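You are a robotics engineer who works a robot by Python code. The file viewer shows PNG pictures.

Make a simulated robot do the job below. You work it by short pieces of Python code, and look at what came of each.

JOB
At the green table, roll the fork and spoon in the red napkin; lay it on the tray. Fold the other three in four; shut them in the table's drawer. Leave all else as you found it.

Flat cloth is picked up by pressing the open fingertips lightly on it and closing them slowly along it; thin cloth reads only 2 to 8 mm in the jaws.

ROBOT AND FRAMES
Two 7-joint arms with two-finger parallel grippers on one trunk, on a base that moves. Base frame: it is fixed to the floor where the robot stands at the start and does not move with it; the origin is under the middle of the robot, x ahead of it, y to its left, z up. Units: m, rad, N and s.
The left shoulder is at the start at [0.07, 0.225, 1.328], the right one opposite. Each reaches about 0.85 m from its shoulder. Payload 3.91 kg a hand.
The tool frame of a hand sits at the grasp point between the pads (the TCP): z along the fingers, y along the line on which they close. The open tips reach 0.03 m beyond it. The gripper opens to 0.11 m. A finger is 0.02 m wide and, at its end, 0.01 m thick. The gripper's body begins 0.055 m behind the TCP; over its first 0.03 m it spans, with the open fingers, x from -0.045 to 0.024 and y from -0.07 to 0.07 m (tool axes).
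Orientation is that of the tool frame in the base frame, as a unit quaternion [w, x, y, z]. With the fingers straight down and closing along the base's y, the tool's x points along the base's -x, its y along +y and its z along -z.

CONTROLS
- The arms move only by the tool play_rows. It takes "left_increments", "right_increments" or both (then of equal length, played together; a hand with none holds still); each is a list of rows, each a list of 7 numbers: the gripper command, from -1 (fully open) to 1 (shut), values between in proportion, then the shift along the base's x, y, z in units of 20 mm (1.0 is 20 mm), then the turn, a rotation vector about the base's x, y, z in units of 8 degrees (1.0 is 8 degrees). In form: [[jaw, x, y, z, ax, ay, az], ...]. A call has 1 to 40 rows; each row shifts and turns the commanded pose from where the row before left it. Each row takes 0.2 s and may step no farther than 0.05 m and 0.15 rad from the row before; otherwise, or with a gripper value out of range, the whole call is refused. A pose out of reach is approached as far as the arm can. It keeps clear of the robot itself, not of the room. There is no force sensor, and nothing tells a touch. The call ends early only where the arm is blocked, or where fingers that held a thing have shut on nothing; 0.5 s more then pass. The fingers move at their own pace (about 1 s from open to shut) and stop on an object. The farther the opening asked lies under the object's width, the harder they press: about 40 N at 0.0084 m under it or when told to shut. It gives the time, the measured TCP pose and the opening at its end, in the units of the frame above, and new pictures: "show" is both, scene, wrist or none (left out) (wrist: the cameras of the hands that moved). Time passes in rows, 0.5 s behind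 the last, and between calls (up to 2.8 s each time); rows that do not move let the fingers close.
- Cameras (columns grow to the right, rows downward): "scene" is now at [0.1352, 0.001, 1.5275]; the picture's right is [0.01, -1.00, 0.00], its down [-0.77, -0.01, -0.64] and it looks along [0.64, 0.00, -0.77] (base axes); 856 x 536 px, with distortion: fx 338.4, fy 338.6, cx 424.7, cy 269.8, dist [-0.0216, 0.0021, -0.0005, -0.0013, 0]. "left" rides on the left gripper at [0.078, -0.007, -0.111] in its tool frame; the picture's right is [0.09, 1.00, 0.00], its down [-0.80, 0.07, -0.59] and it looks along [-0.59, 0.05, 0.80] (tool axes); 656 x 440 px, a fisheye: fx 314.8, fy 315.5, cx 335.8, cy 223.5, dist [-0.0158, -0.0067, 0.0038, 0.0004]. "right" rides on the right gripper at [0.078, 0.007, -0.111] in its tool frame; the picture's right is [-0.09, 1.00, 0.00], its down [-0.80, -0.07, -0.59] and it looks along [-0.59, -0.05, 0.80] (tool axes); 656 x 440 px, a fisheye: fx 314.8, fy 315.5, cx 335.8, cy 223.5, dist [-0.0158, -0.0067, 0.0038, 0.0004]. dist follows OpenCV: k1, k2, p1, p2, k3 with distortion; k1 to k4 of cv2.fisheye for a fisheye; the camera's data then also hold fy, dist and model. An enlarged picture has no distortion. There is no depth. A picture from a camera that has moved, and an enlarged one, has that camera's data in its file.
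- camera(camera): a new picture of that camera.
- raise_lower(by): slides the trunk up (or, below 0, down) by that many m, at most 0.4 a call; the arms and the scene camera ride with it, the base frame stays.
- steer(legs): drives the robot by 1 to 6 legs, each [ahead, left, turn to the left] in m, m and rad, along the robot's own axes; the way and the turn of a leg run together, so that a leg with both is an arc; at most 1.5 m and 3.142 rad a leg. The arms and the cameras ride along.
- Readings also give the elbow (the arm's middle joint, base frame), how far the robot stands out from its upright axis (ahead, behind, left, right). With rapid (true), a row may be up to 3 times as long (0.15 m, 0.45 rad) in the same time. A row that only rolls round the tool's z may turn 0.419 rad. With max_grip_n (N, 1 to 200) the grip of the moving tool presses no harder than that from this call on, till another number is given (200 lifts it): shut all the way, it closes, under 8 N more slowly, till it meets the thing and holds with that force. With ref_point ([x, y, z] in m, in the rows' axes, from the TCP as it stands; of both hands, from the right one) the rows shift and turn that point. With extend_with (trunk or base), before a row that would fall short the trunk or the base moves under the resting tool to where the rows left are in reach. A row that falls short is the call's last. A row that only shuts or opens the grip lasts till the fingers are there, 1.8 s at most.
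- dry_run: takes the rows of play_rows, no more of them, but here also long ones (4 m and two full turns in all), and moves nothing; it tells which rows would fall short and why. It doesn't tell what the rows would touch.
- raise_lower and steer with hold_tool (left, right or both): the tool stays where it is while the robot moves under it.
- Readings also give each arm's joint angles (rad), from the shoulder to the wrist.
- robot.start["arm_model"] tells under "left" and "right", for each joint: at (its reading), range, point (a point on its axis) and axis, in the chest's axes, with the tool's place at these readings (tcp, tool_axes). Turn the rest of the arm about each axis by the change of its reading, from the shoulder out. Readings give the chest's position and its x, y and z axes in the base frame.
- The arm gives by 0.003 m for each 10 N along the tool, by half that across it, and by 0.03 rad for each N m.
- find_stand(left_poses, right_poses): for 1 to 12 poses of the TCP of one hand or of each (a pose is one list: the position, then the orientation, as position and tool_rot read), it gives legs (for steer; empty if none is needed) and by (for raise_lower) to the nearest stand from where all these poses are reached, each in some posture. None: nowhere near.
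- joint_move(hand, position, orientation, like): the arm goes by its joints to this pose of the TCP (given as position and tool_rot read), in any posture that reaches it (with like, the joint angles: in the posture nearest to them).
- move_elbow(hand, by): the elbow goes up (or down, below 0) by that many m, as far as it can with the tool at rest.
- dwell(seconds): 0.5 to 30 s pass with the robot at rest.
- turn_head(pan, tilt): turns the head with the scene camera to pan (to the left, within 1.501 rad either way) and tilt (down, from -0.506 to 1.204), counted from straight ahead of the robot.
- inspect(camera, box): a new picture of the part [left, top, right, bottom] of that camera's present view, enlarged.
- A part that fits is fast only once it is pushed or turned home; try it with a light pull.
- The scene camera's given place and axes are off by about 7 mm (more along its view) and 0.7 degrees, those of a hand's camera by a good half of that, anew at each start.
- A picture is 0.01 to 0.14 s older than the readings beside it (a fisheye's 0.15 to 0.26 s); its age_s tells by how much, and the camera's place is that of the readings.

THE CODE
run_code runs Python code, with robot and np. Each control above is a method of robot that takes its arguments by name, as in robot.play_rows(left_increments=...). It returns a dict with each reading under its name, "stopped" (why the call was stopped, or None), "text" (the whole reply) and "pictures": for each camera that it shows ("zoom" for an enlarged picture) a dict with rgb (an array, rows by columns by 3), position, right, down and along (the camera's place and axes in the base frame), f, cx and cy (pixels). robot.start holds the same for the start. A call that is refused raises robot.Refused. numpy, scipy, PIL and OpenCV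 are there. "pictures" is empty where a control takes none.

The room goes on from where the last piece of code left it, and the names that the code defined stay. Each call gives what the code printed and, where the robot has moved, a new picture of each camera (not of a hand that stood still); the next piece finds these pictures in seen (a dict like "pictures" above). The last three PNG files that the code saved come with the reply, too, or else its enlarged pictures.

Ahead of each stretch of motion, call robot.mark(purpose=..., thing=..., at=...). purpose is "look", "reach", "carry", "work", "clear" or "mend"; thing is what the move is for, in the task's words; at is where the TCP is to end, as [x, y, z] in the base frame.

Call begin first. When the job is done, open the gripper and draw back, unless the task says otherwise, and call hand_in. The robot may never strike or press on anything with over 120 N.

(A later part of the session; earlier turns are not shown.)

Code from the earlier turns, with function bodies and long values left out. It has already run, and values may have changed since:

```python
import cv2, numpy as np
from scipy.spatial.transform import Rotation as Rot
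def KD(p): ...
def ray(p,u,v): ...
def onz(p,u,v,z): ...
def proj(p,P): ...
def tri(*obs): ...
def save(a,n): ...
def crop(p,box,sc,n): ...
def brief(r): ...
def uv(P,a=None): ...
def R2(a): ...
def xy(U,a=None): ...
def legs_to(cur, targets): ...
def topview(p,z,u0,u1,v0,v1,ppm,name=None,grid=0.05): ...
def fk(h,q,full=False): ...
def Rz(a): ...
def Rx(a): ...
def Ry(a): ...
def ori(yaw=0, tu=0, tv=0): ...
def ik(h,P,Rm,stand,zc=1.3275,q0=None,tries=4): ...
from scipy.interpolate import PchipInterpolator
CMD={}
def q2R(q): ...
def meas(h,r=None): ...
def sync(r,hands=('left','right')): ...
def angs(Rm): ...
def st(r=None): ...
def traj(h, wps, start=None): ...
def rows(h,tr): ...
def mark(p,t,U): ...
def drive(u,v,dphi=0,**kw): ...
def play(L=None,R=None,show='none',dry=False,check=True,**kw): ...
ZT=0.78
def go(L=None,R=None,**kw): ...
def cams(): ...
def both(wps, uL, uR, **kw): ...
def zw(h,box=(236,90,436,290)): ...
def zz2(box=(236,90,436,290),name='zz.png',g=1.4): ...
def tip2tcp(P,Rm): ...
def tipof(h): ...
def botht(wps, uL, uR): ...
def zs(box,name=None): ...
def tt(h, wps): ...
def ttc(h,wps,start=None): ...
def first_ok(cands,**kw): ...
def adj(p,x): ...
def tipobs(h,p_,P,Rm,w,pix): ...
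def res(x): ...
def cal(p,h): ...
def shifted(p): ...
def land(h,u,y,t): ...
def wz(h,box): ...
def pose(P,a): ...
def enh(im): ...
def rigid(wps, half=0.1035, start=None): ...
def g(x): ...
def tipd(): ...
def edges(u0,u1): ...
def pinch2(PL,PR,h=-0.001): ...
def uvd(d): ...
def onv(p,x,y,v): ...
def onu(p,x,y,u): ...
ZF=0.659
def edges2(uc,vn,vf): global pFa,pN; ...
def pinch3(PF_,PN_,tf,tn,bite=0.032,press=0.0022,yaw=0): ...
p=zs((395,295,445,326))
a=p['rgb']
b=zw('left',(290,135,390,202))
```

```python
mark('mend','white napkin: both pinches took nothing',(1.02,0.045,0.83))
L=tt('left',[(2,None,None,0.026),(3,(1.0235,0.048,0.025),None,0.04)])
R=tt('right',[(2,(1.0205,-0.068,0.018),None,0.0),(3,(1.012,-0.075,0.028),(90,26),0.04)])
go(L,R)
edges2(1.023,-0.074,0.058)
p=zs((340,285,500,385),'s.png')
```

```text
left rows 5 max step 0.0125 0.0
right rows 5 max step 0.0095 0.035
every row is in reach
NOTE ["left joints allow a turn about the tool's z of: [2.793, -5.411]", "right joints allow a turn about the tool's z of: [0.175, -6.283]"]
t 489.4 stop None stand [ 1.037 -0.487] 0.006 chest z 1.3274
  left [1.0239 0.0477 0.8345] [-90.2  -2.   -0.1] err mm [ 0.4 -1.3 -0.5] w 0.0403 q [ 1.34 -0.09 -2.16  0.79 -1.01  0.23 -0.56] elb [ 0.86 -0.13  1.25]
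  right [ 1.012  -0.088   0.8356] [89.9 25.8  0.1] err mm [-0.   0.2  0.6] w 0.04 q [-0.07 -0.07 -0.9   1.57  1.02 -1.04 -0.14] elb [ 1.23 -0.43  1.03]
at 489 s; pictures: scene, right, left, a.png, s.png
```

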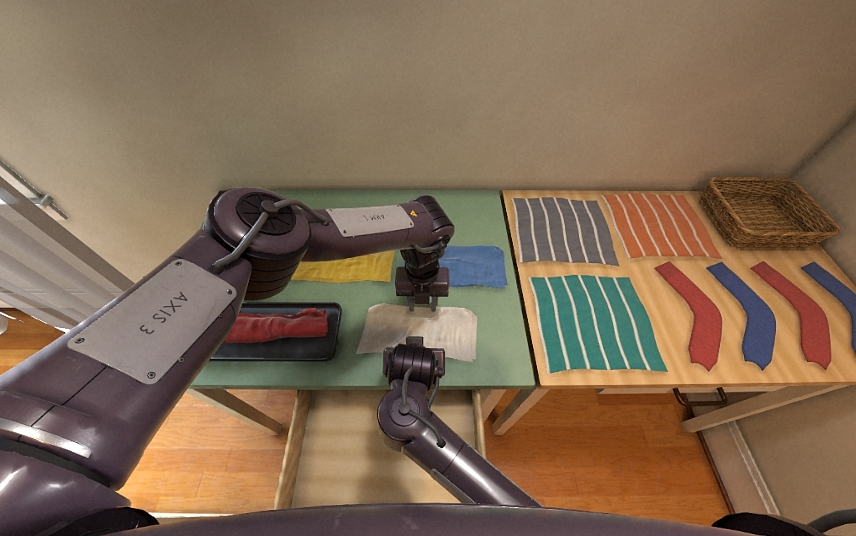

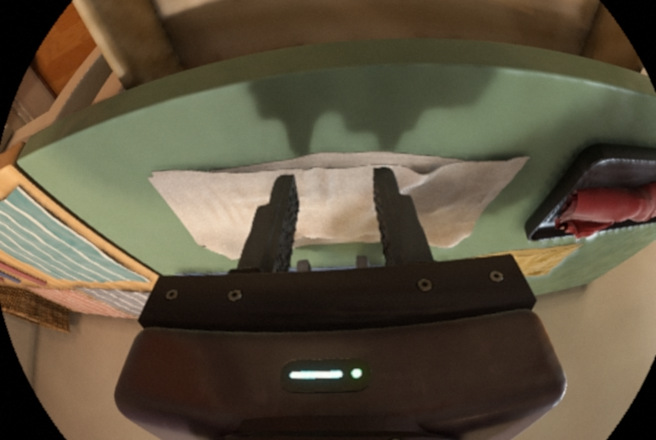

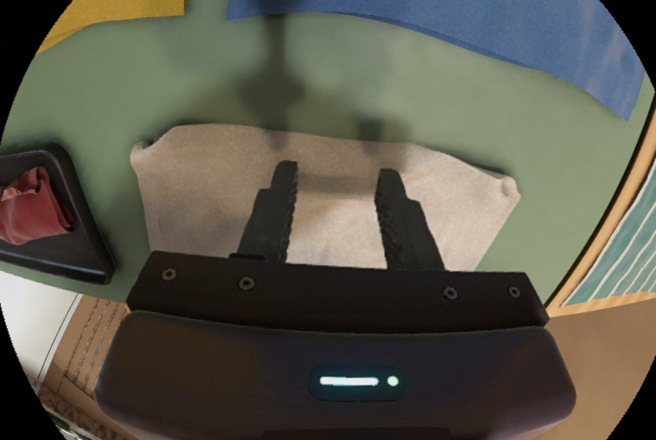

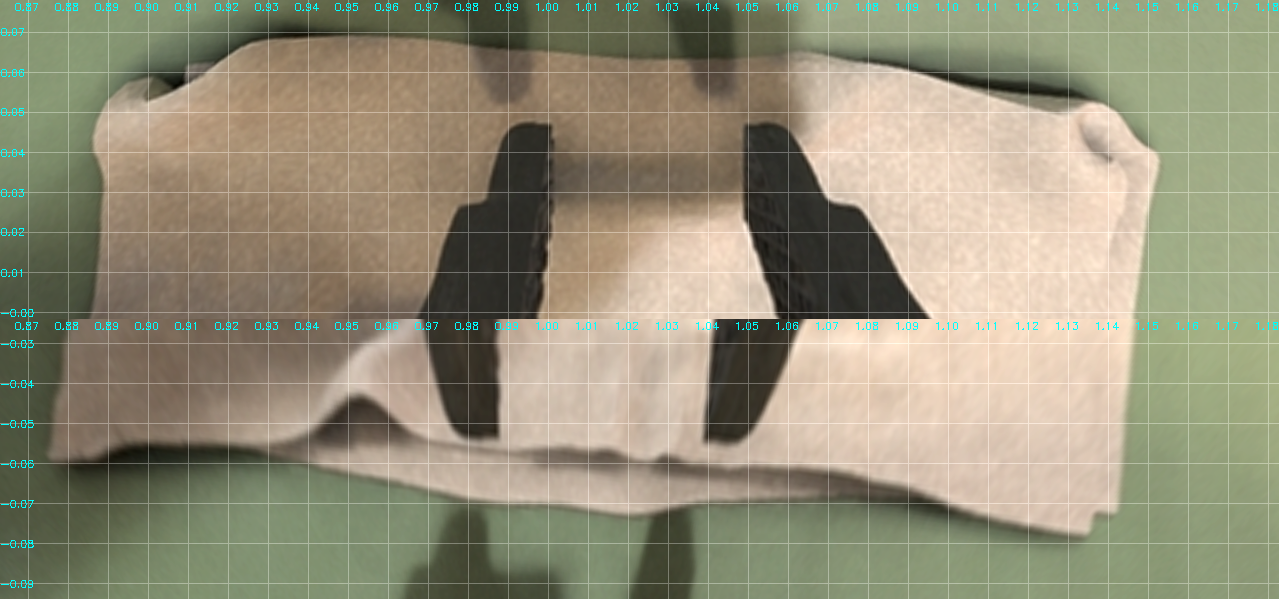

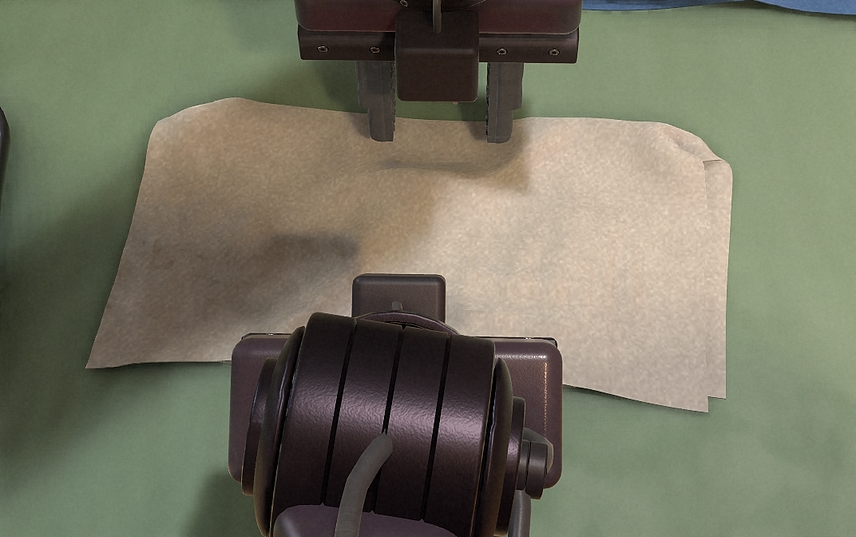

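```python
L=tt('left',[(3,(1.0195,0.0482,0.012),(-90,-12),0.04),(3,(1.0195,0.0482,0.0003),None,0.04),(1,None,None,None),(4,None,None,0.024)])
R=tt('right',[(3,(1.008,-0.0558,0.014),(90,30),0.04),(3,(1.008,-0.0558,0.0024),None,0.04),(1,None,None,None),(4,None,None,0.024)])
go(L,R,max_grip_n=40)
zz2()
```

```text
left rows 11 max step 0.0058 0.058
right rows 11 max step 0.0101 0.023
every row is in reach
NOTE ["left joints allow a turn about the tool's z of: [0.873, -1.222]", "right joints allow a turn about the tool's z of: [0.0, -6.283]"]
t 500.1 stop None stand [ 1.037 -0.487] 0.006 chest z 1.3278
  left [1.0207 0.0546 0.8126] [-90.1 -11.7  -0.1] err mm [1.2 0.1 3. ] w 0.0242 q [ 0.83 -0.2  -0.3   0.36 -0.73 -1.34 -2.1 ] elb [ 0.88 -0.19  1.14]
  right [ 1.0066 -0.0705  0.8119] [89.9 30.2 -0.2] err mm [-1.4  0.3  3.5] w 0.0235 q [-0.07 -0.1  -0.85  1.46  0.88 -0.9  -0.03] elb [ 1.22 -0.43  1.03]
at 500 s; pictures: scene, right, left, zz.png
```

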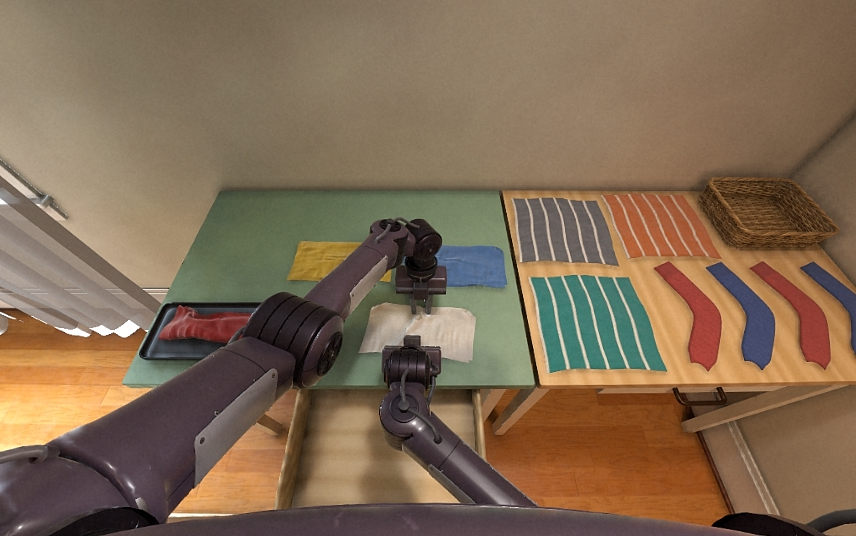

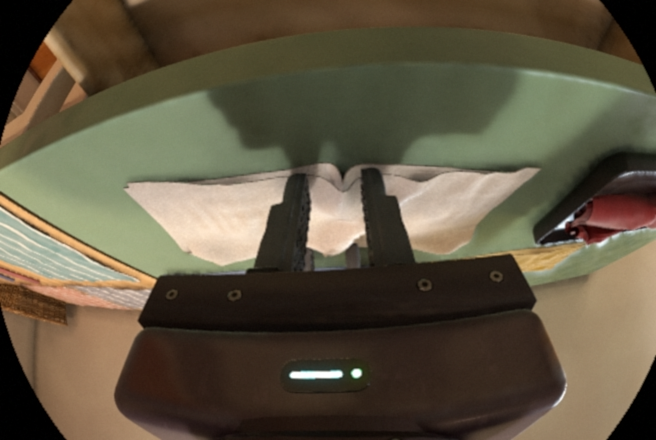

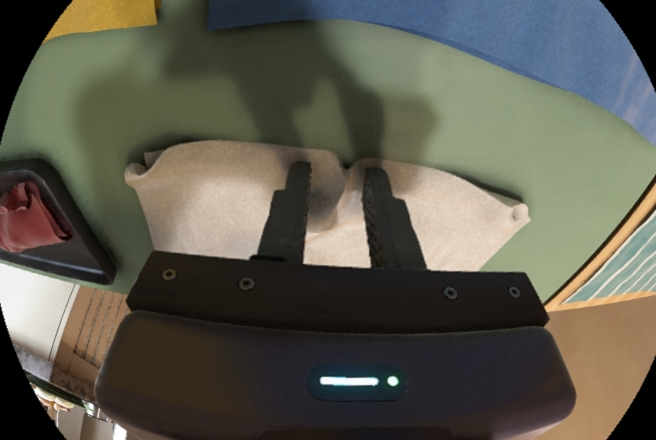

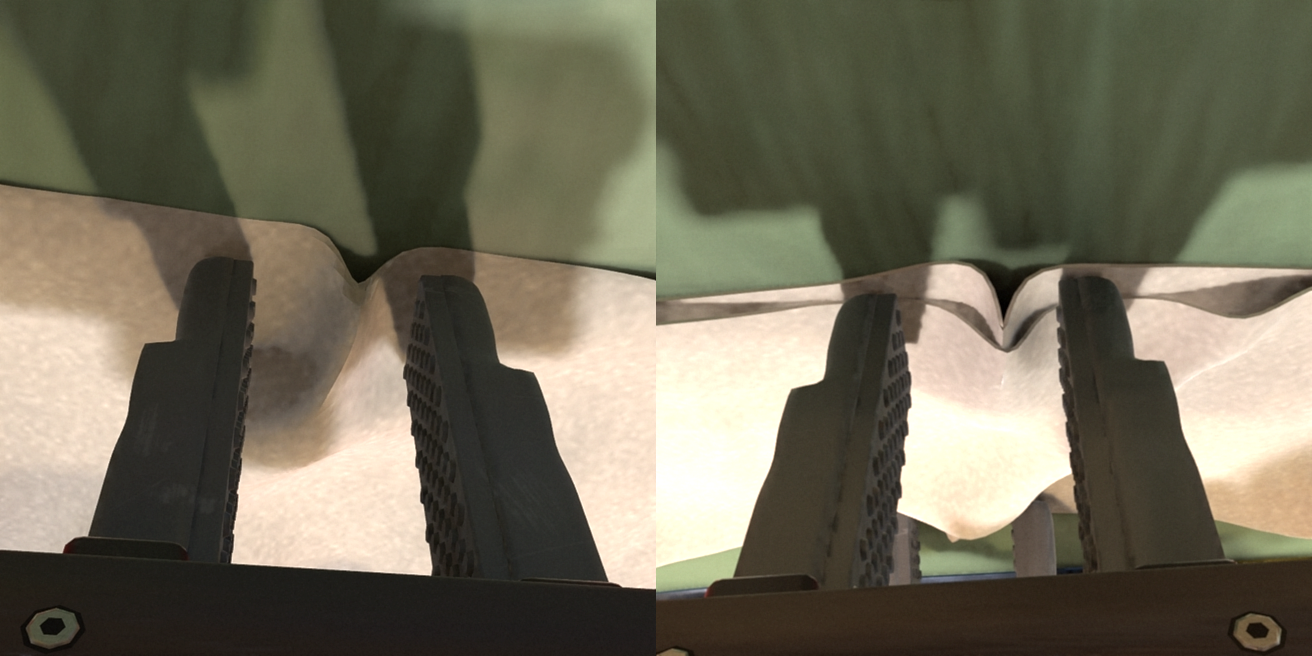

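```python
L=tt('left',[(4,None,None,0.0),(1,None,None,0.0)]);R=tt('right',[(4,None,None,0.0),(1,None,None,0.0)])
play(L,R,max_grip_n=40)
zz2();p=zs((340,285,500,385),'s.png')
```

```text
NOTE ["left joints allow a turn about the tool's z of: [0.873, -1.222]", "right joints allow a turn about the tool's z of: [0.0, -6.283]"]
t 502.5 stop None stand [ 1.037 -0.487] 0.006 chest z 1.3278
  left [1.0206 0.0547 0.8127] [-90.3 -12.1  -0.1] err mm [1.1 0.3 3.1] w 0.0021 q [ 0.84 -0.21 -0.29  0.34 -0.72 -1.34 -2.12] elb [ 0.88 -0.19  1.15]
  right [ 1.0069 -0.0706  0.8119] [89.6 30.7  0. ] err mm [-1.1  0.2  3.5] w 0.0021 q [-0.08 -0.1  -0.84  1.47  0.87 -0.88 -0.02] elb [ 1.22 -0.43  1.03]
at 503 s; pictures: scene, right, left, zz.png, s.png
```

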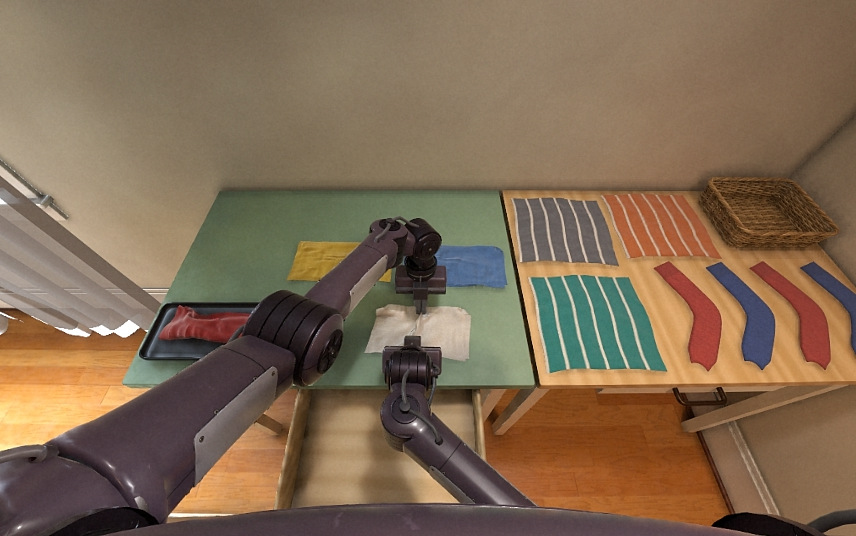

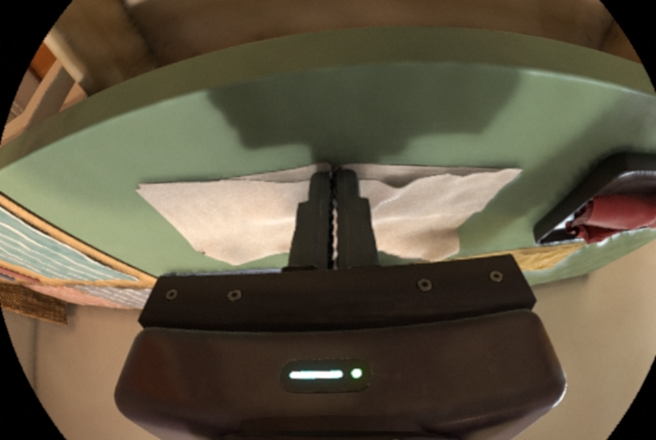

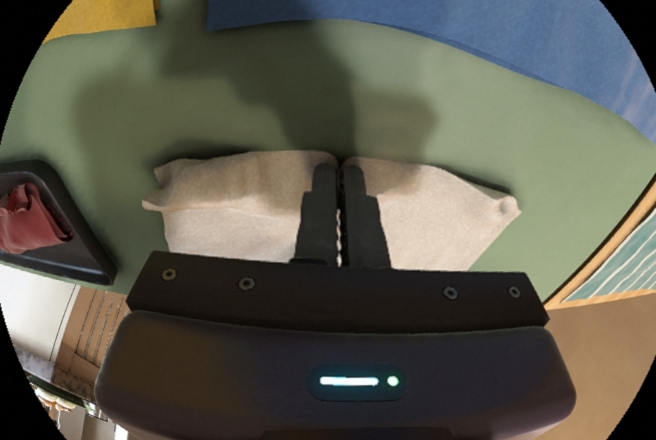

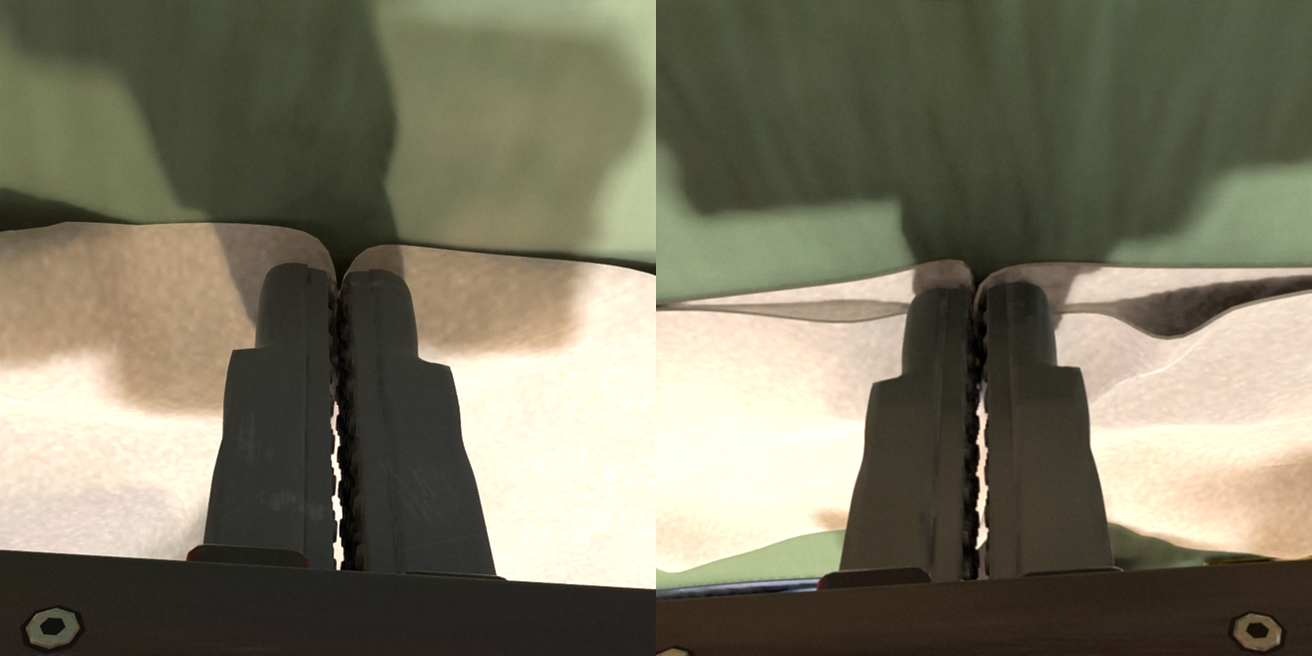

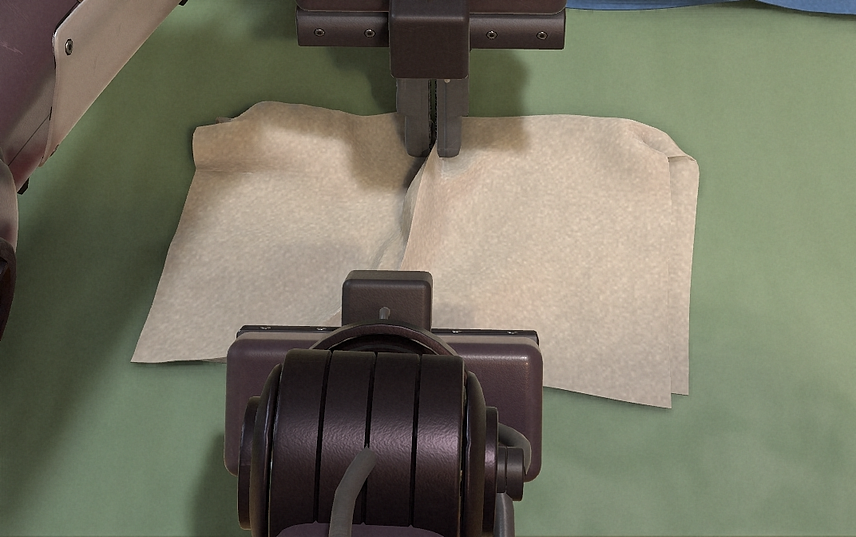

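```python
PO=0.022  # pinch centre beyond the TCP
def state2():
    pl_=CMD['left'][0]+PO*CMD['left'][1][:,2];pr_=CMD['right'][0]+PO*CMD['right'][1][:,2];c=(pl_+pr_)/2;d=pr_-pl_
    psi=np.arctan2(d[1],d[0]);out=[c[0],c[1],c[2],np.degrees(psi),np.hypot(d[0],d[1])/2]
    # hand angles: R = Rz(psi+dy) Rx(t) Ry(b) ori(y0)
    A=[]
    for h,y0 in (('left',0),('right',180)):
        M=Rz(-psi)@CMD[h][1]@ori(y0).T;A.append(Rot.from_matrix(M).as_euler('ZXY',degrees=True))
    return out+[-A[0][2],A[1][2],(A[0][1]+A[1][1])/2,A[0][0],A[1][0],d[2]/2]
def duo(wps,start=None):
    # wps: (rows,(u,v,z of the pinch line),psi,half,left outward tilt,right outward tilt,tilt about the line)
    T=[0];X=[start or state2()]
    for n,c,psi,hf,aL,aR,t in wps: T.append(T[-1]+n);X.append([c[0],c[1],c[2],psi,hf,aL,aR,t,0,0,0])
    X=np.array(X,float)
    if len(X)>2: X[1,8:10]=X[0,8:10]*0.7
    Xi=PchipInterpolator(T,X)(np.arange(1,T[-1]+1));L=[];R=[]
    for u,v,z,psi,hf,aL,aR,t,yl,yr,dz in Xi:
        e=Rz(np.radians(psi))[:,0];c=np.array([u,v,z])
        for s,out,y0,h,b,dy in ((-1,L,0,'left',-aL,yl),(1,R,180,'right',aR,yr)):
            Rm=Rz(np.radians(psi+dy))@Rx(np.radians(t))@Ry(np.radians(b))@ori(y0)
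            out.append([c+s*hf*e+[0,0,s*dz]-PO*Rm[:,2],Rm,CMD[h][2]])
    return L,R
S=state2();print(np.round(S,4));HF=S[4]+0.0015
lift=[(3,(S[0],S[1],ZT+0.035),S[3],HF,9,29,0),(8,(S[0],S[1]-0.005,ZT+0.16),S[3]+2,HF,0,25,0)]
turn=[(7,(1.025,-0.075,ZT+0.165),-48,HF,4,18,12),(7,(1.04,-0.16,ZT+0.10),0,HF,9,11,10)]
down=[(4,(1.04,-0.160,ZF+0.15),0,HF,9,11,5),(4,(1.04,-0.195,ZF+0.118),0,HF,9,11,6),(8,(1.04,-0.285,ZF+0.02),0,HF,9,11,8)]
L,R=duo(lift+turn+down);d=play(L,R,dry=True)
mark('work','white napkin: fold in four',(S[0],S[1]+0.05,ZT+0.18))
L,R=duo(lift);go(L,R)
zz2((136,60,536,330));p=zs((340,265,520,378),'s.png')
```

```text
[  1.0138  -0.005    0.7887 -95.9865   0.0551  12.      30.       0.       5.9865   5.9865   0.0006]
left rows 41 max step 0.0262 0.156
right rows 41 max step 0.0208 0.156
left hand would fall short: row 4 (row 4: the arm would meet the other arm; short by 0.02 m and 0.035 rad; another posture of the arm reaches the last pose; with extend_with the robot looks for a place from which the rows are in reach)
left rows 11 max step 0.02 0.021
right rows 11 max step 0.0201 0.012
left hand would fall short: row 8, 9, 10, 11 (row 8: the arm would meet the robot's body; short by 0.007 m and 0.017 rad; another posture of the arm reaches the last pose; with extend_with the robot looks for a place from which the rows are in reach)
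right hand would fall short: row 11 (row 11: the arm would meet the other arm; short by 0.011 m and 0.0 rad; another posture of the arm reaches the last pose; with extend_with the robot looks for a place from which the rows are in reach)
Traceback (most recent call last):
  File "code152", line 29, in <module>
    L,R=duo(lift);go(L,R)
                  ~~^^^^^
  File "code25", line 5, in go
    raise RuntimeError('dry run failed')
RuntimeError: dry run failed
at 503 s; pictures: scene
```

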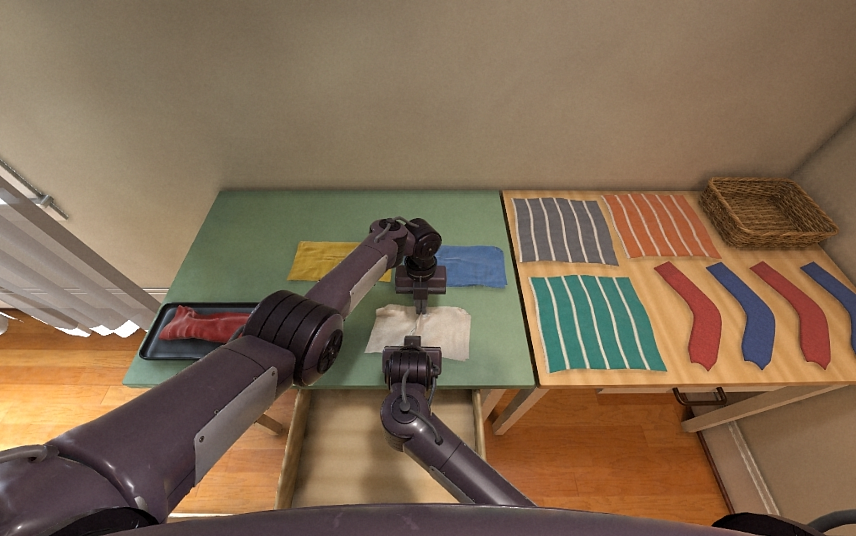

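```python
def quiet(L,R):
    T={'left':L,'right':R};n=len(L);k=int(np.ceil(n/40));idx=list(range(n-1,-1,-k))[::-1]
    d=robot.dry_run(**{h+'_increments':rows(h,[T[h][i] for i in idx]) for h in T});return d['text']
for aL,aR,dps,t in ((-8,34,8,0),(-8,34,20,0),(-6,30,30,5),(-12,38,10,0),(-4,30,20,0),(-10,30,25,0)):
    lift=[(3,(S[0],S[1],ZT+0.035),S[3],HF,7,30,0),(4,(S[0],S[1],ZT+0.10),S[3]+dps*0.35,HF,(7+aL)/2-2,(30+aR)/2,t/3),(4,(S[0]+0.005,S[1]-0.005,ZT+0.155),S[3]+dps,HF,aL,aR,t)]
    L,R=duo(lift);print((aL,aR,dps,t),quiet(L,R)[:260])
```

```text
(-8, 34, 8, 0) left hand would fall short: row 8, 9, 10, 11 (row 8: the arm would meet the robot's body; short by 0.005 m and 0.017 rad; another posture of the arm reaches the last pose; with extend_with the robot looks for a place from which the rows are in reach)
(-8, 34, 20, 0) left hand would fall short: row 8, 9, 10, 11 (row 8: the arm would meet the robot's body; short by 0.006 m and 0.017 rad; another posture of the arm reaches the last pose; with extend_with the robot looks for a place from which the rows are in reach)
(-6, 30, 30, 5) left hand would fall short: row 8, 9, 10, 11 (row 8: the arm would meet the robot's body; short by 0.013 m and 0.07 rad; another posture of the arm reaches the last pose; with extend_with the robot looks for a place from which the rows are in reach)
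(-12, 38, 10, 0) every row is in reach
(-4, 30, 20, 0) left hand would fall short: row 8, 9, 10, 11 (row 8: the arm would meet the robot's body; short by 0.013 m and 0.035 rad; another posture of the arm reaches the last pose; with extend_with the robot looks for a place from which the rows are in reach)
(-10, 30, 25, 0) left hand would fall short: row 9, 10, 11 (row 9: the arm would meet the robot's body; short by 0.014 m and 0.07 rad; another posture of the arm reaches the last pose; with extend_with the robot looks for a place from which the rows are in reach)
at 503 s; pictures: scene
```

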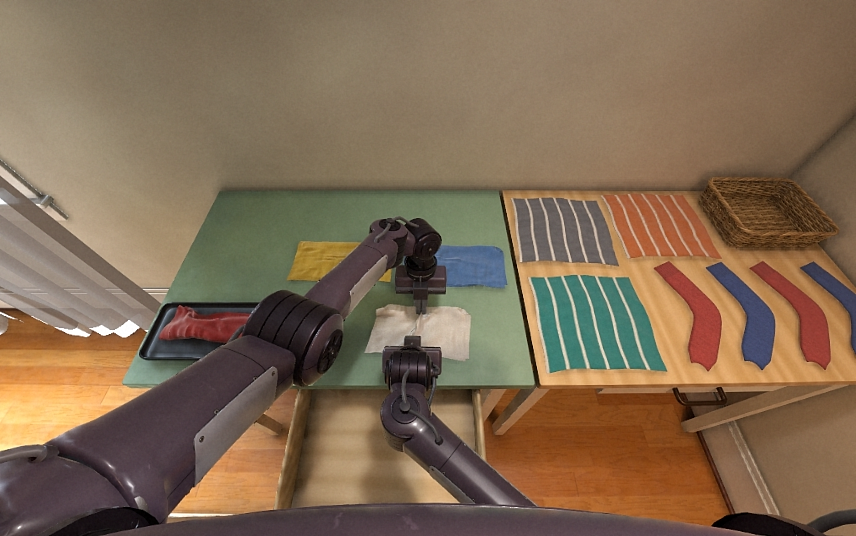

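```python
lift=[(3,(S[0],S[1],ZT+0.035),S[3],HF,7,30,0),(4,(S[0],S[1],ZT+0.10),S[3]+3.5,HF,-4.5,34,0),(4,(S[0]+0.005,S[1]-0.005,ZT+0.155),S[3]+10,HF,-12,38,0)]
for (aL,aR,t,u1),(bL,bR,t2) in [((-6,30,14,1.02),(10,14,14)),((-6,30,20,1.02),(10,14,20)),((-8,30,20,1.0),(10,14,20)),((-4,30,24,1.01),(12,16,20)),((-6,30,14,1.0),(8,12,12))]:
    turn=[(7,(u1,-0.075,ZT+0.155),-45,HF,aL,aR,t),(7,(1.04,-0.165,ZT+0.10),0,HF,bL,bR,t2)]
    down=[(3,(1.04,-0.165,ZF+0.15),0,HF,bL,bR,8),(3,(1.04,-0.195,ZF+0.118),0,HF,bL,bR,6),(8,(1.04,-0.285,ZF+0.02),0,HF,bL,bR,8)]
    L,R=duo(lift+turn+down);print((aL,aR,t,u1,bL,bR,t2),quiet(L,R)[:400])
```

```text
(-6, 30, 14, 1.02, 10, 14, 14) every row is in reach
(-6, 30, 20, 1.02, 10, 14, 20) every row is in reach
(-8, 30, 20, 1.0, 10, 14, 20) every row is in reach
(-4, 30, 24, 1.01, 12, 16, 20) left hand would fall short: row 16 (row 16: the arm would meet the robot's body; short by 0.005 m and 0.035 rad; another posture of the arm reaches the last pose; with extend_with the robot looks for a place from which the rows are in reach)
(-6, 30, 14, 1.0, 8, 12, 12) every row is in reach
at 503 s; pictures: scene
```

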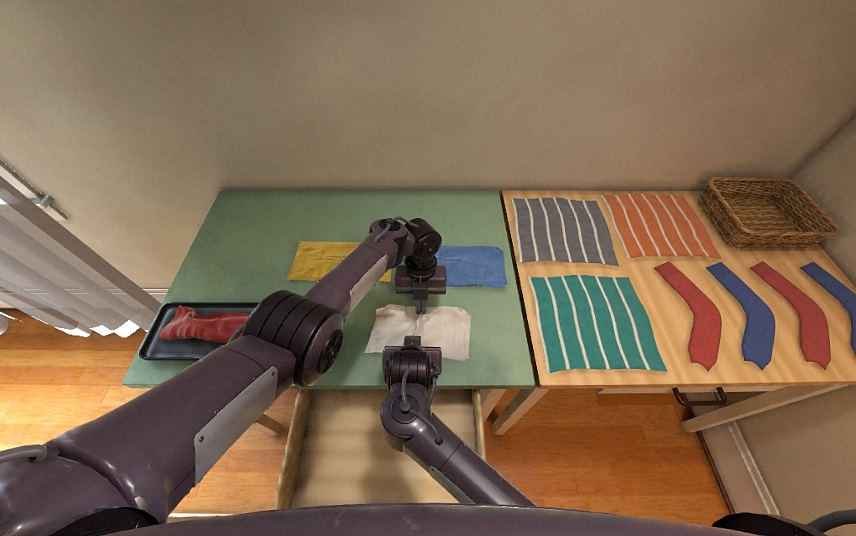

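```python
L,R=duo(lift);go(L,R)
zz2((136,60,536,330));p=zs((340,265,520,378),'s.png')
```

```text
left rows 11 max step 0.018 0.055
right rows 11 max step 0.0177 0.038
every row is in reach
NOTE ["left joints allow a turn about the tool's z of: [0.524, -2.269]", "right joints allow a turn about the tool's z of: [0.0, -2.443]"]
t 505.8 stop None stand [ 1.037 -0.487] 0.006 chest z 1.3279
  left [1.0152 0.0398 0.957 ] [-86.3  11.8   0.5] err mm [ 0.1 -2.1  0.5] w 0.0019 q [ 0.34 -0.12 -0.35  1.53 -0.57 -1.72 -2.15] elb [ 0.86 -0.3   1.05]
  right [ 1.0227 -0.0804  0.9525] [93.2 38.   2.4] err mm [-1.  -0.4  0.2] w 0.002 q [-0.13 -0.12 -0.94  1.9   1.34 -0.91 -0.63] elb [ 1.21 -0.44  1.03]
at 507 s; pictures: scene, right, left, zz.png, s.png
```

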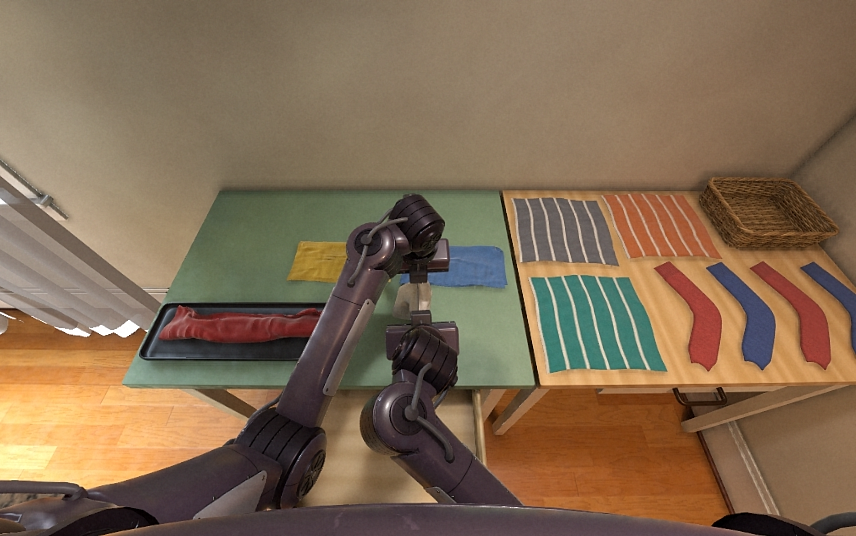

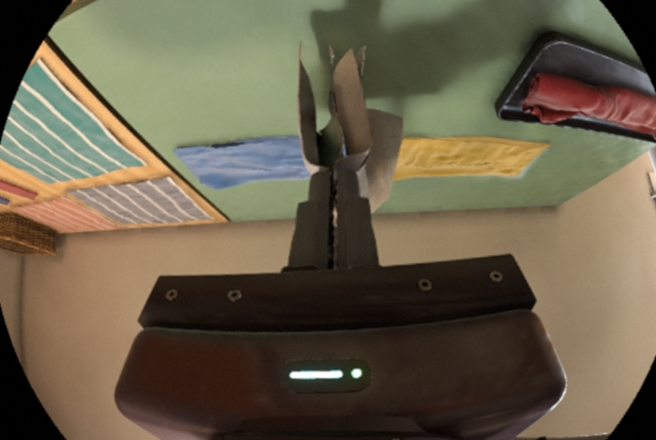

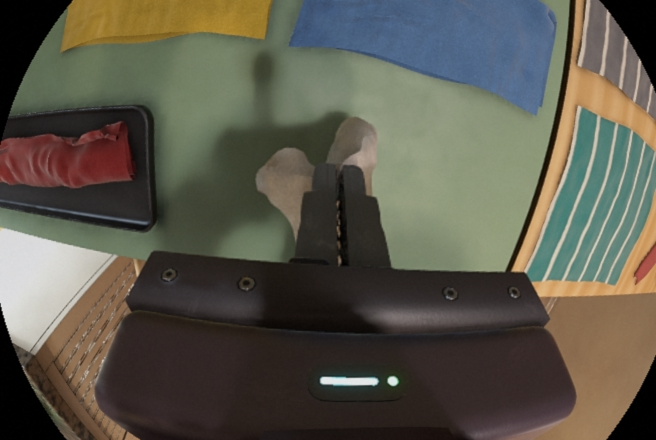

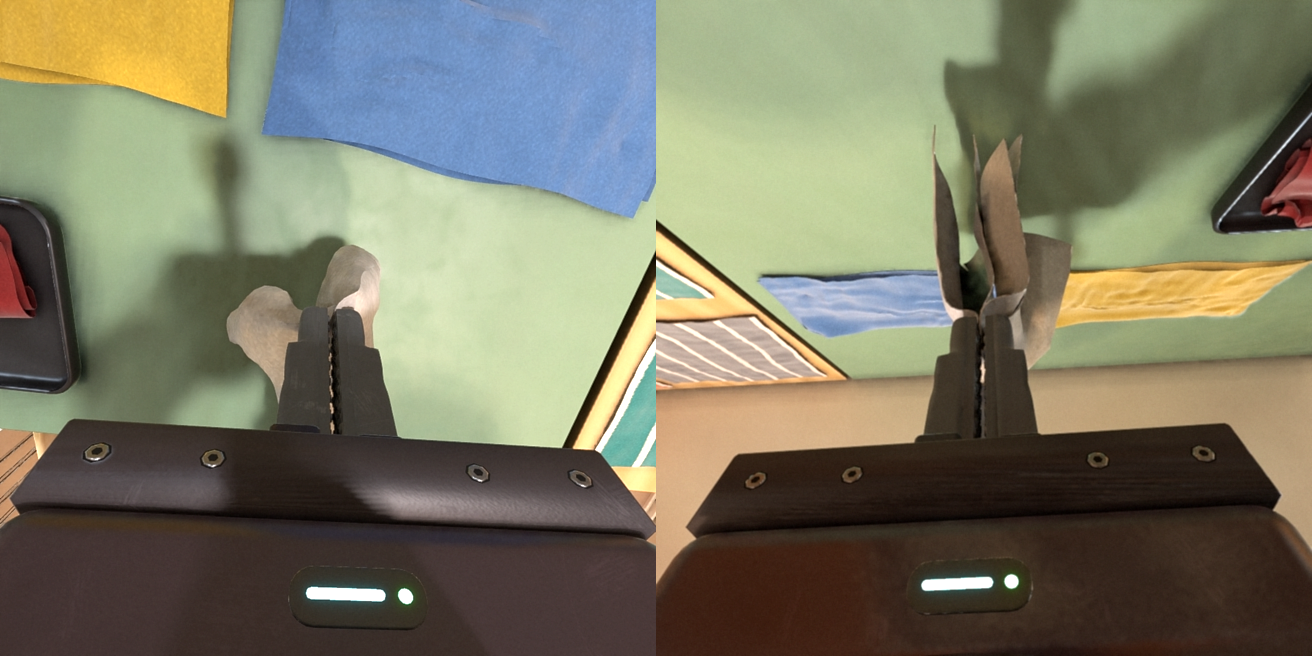

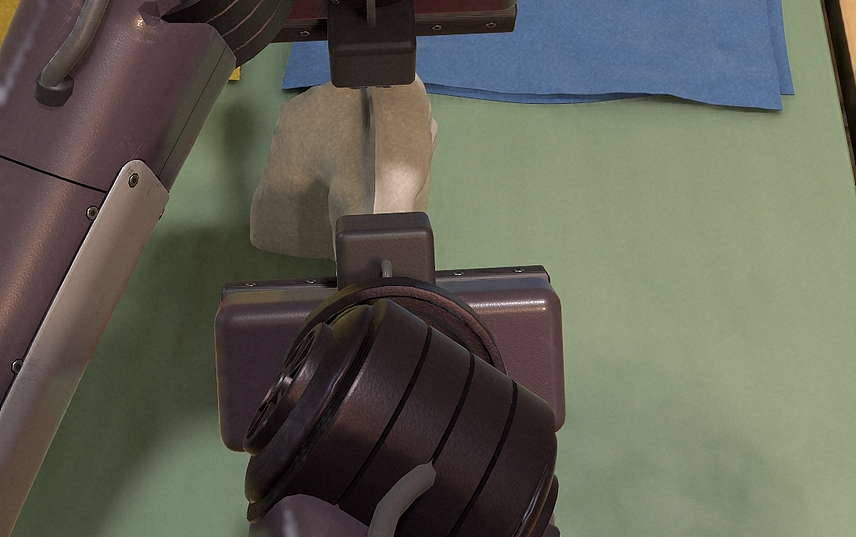

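```python
mark('carry','white napkin, folded in four, into the drawer',(0.985,-0.29,0.70))
turn=[(7,(1.02,-0.08,ZT+0.155),-45,HF,-6,30,18),(7,(1.04,-0.165,ZT+0.12),0,HF,9,13,24),(4,(1.04,-0.158,ZF+0.165),0,HF,9,13,24)]
L,R=duo(turn);go(L,R)
zz2((136,60,536,330));p=zs((340,350,520,463),'s.png')
```

```text
left rows 18 max step 0.0245 0.14
right rows 18 max step 0.0242 0.14
every row is in reach
NOTE ["left joints allow a turn about the tool's z of: [4.538, -1.745]", "right joints allow a turn about the tool's z of: [0.698, -4.189]"]
t 511.7 stop None stand [ 1.037 -0.487] 0.006 chest z 1.328
  left [ 0.98   -0.1673  0.8446] [-0.2 23.9 -9. ] err mm [ 0.1 -0.4  0.7] w 0.0019 q [-0.24  0.53 -0.85  2.04  0.23 -1.1  -0.85] elb [ 0.67 -0.47  1.07]
  right [ 1.1011 -0.1673  0.844 ] [179.9  23.8  13.1] err mm [-0.5 -0.5  0.4] w 0.002 q [-0.56  0.18 -0.48  2.05  0.16 -1.   -1.3 ] elb [ 1.31 -0.56  1.07]
at 512 s; pictures: scene, right, left, zz.png, s.png
```

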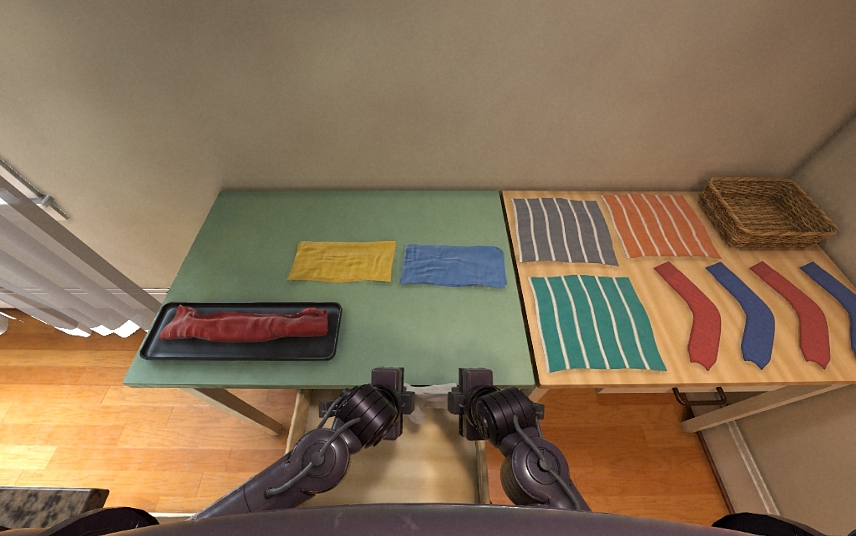

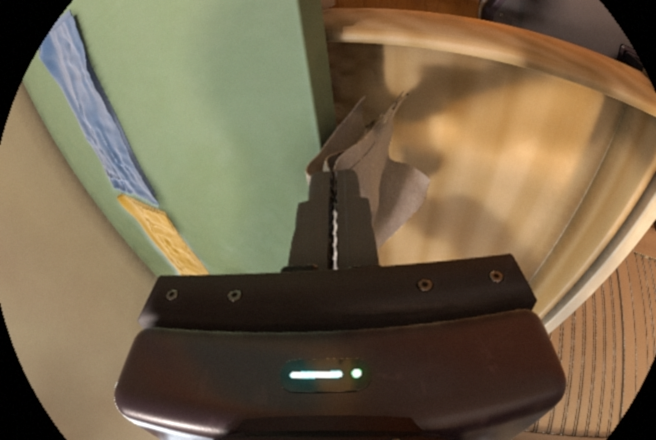

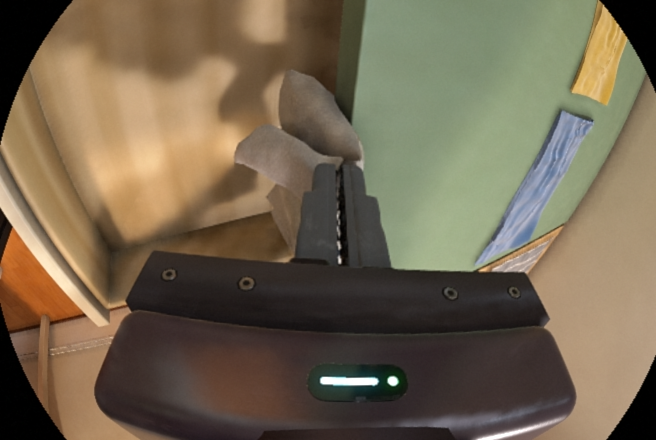

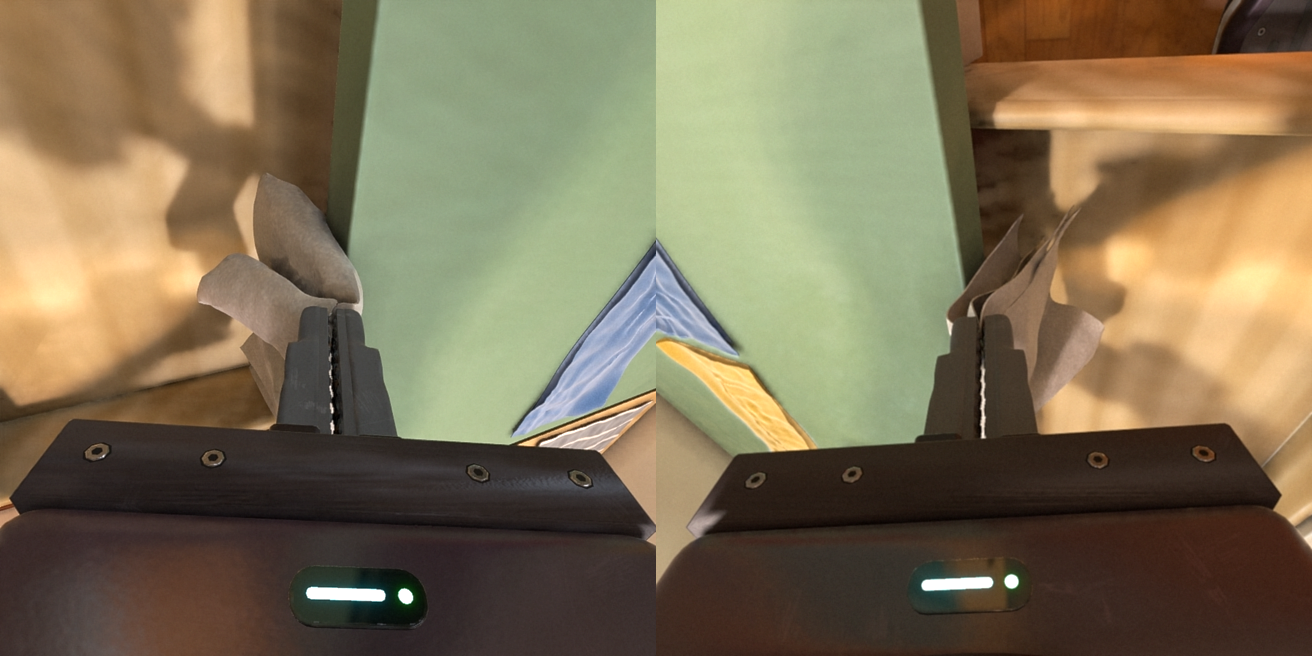

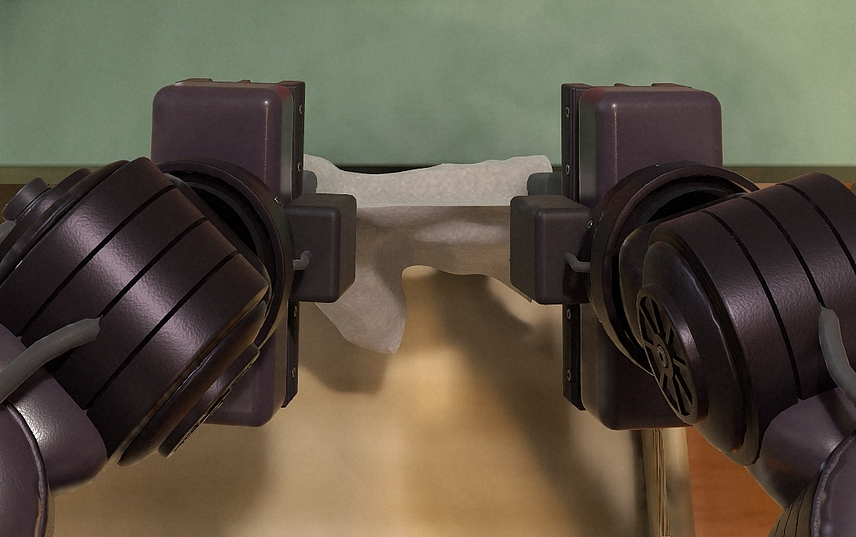

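```python
pa=wz('left',(216,50,396,260));pb=wz('right',(280,60,460,260));ps_=shifted(zs((385,370,475,435),'s.png'))
save(np.clip(np.hstack([pa['rgb'],pb['rgb']]).astype(float)*1.3,0,255),'a.png')
```

```text
at 512 s; pictures: s.png, a.png
```

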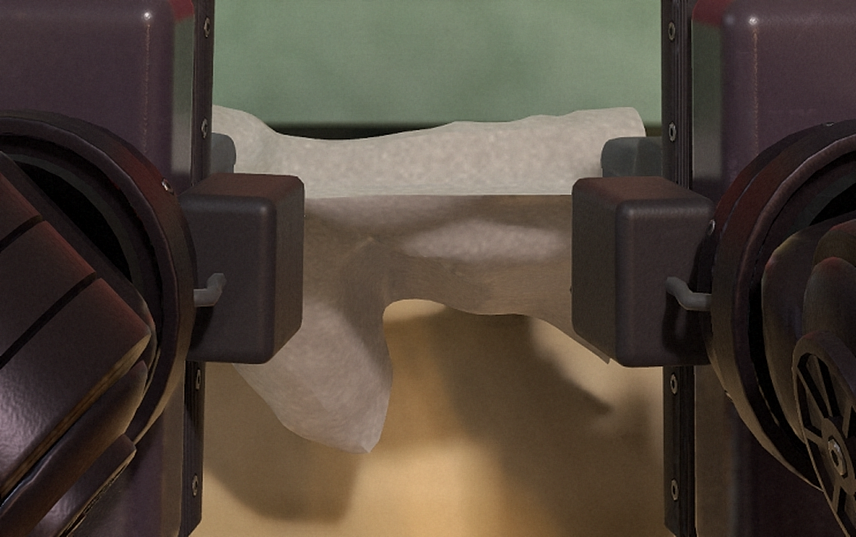

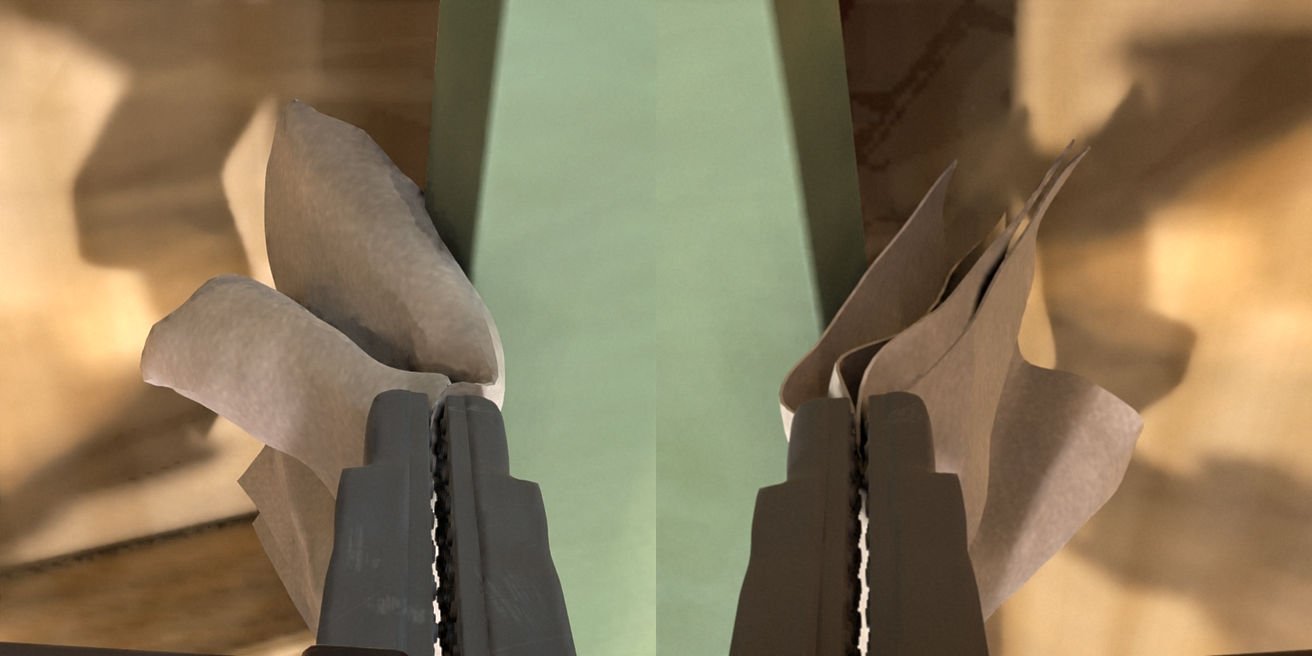

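```python
for nm,obs in (('belly',((ps_,368,452),(pa,143,378),(pb,1143-656,420))),('belly2',((ps_,368,452),(pb,1143-656,420))),('corner near R',((ps_,608,363),(pb,1090-656,147))),('corner near R2',((pa,238,481),(pb,1090-656,147)))):
    X,e=tri(*obs);print(nm,uv(X).round(4),e)
for z in (0.69,0.70): print('far L corner',uv(onz(pa,295,102,z)).round(3),'near L fold',uv(onz(pa,225,275,z)).round(3),'far R',uv(onz(pb,955-656,160,z)).round(3))
```

```text
belly [ 1.0271 -0.1975  0.7188] [0.0007, 0.0006, 0.0]
belly2 [ 1.0273 -0.1972  0.7191] [0.0003, 0.0003]
corner near R [ 1.0936 -0.169   0.6943] [0.0006, 0.0006]
corner near R2 [ 1.0935 -0.1696  0.6939] [0.0, 0.0]
far L corner [ 0.966 -0.143  0.69 ] near L fold [ 1.014 -0.167  0.69 ] far R [ 1.084 -0.131  0.69 ]
far L corner [ 0.963 -0.146  0.7  ] near L fold [ 1.009 -0.169  0.7  ] far R [ 1.089 -0.134  0.7  ]
at 512 s; pictures: none, as the robot has not moved
```

```python
down=[(2,(1.04,-0.156,ZF+0.137),0,HF,12,14,24),(4,(1.04,-0.198,ZF+0.108),0,HF+0.0005,14,14,21),(5,(1.04,-0.252,ZF+0.058),0,HF+0.0005,14,13,14),(4,(1.04,-0.294,ZF+0.024),0,HF+0.0005,12,12,6)]
L,R=duo(down);go(L,R)
zz2((136,40,536,310));p=zs((340,380,520,493),'s.png')
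```

```text
left rows 15 max step 0.0158 0.041
right rows 15 max step 0.0157 0.039
every row is in reach
NOTE ["left joints allow a turn about the tool's z of: [4.189, -1.571]", "right joints allow a turn about the tool's z of: [0.524, -4.189]"]
t 515.7 stop None stand [ 1.037 -0.487] 0.006 chest z 1.3275
  left [ 0.9789 -0.2979  0.705 ] [ -0.   6. -12.] err mm [ 0.7 -1.7  0.6] w 0.0019 q [-0.43  0.43 -0.75  1.71 -0.09 -0.88 -0.67] elb [ 0.7  -0.52  1.07]
  right [ 1.1018 -0.2972  0.706 ] [-179.9    6.1   12.1] err mm [ 0.1 -0.9  1.6] w 0.002 q [-0.66  0.1  -0.41  1.72  0.03 -0.89 -1.23] elb [ 1.29 -0.59  1.08]
at 516 s; pictures: scene, right, left, zz.png, s.png
```

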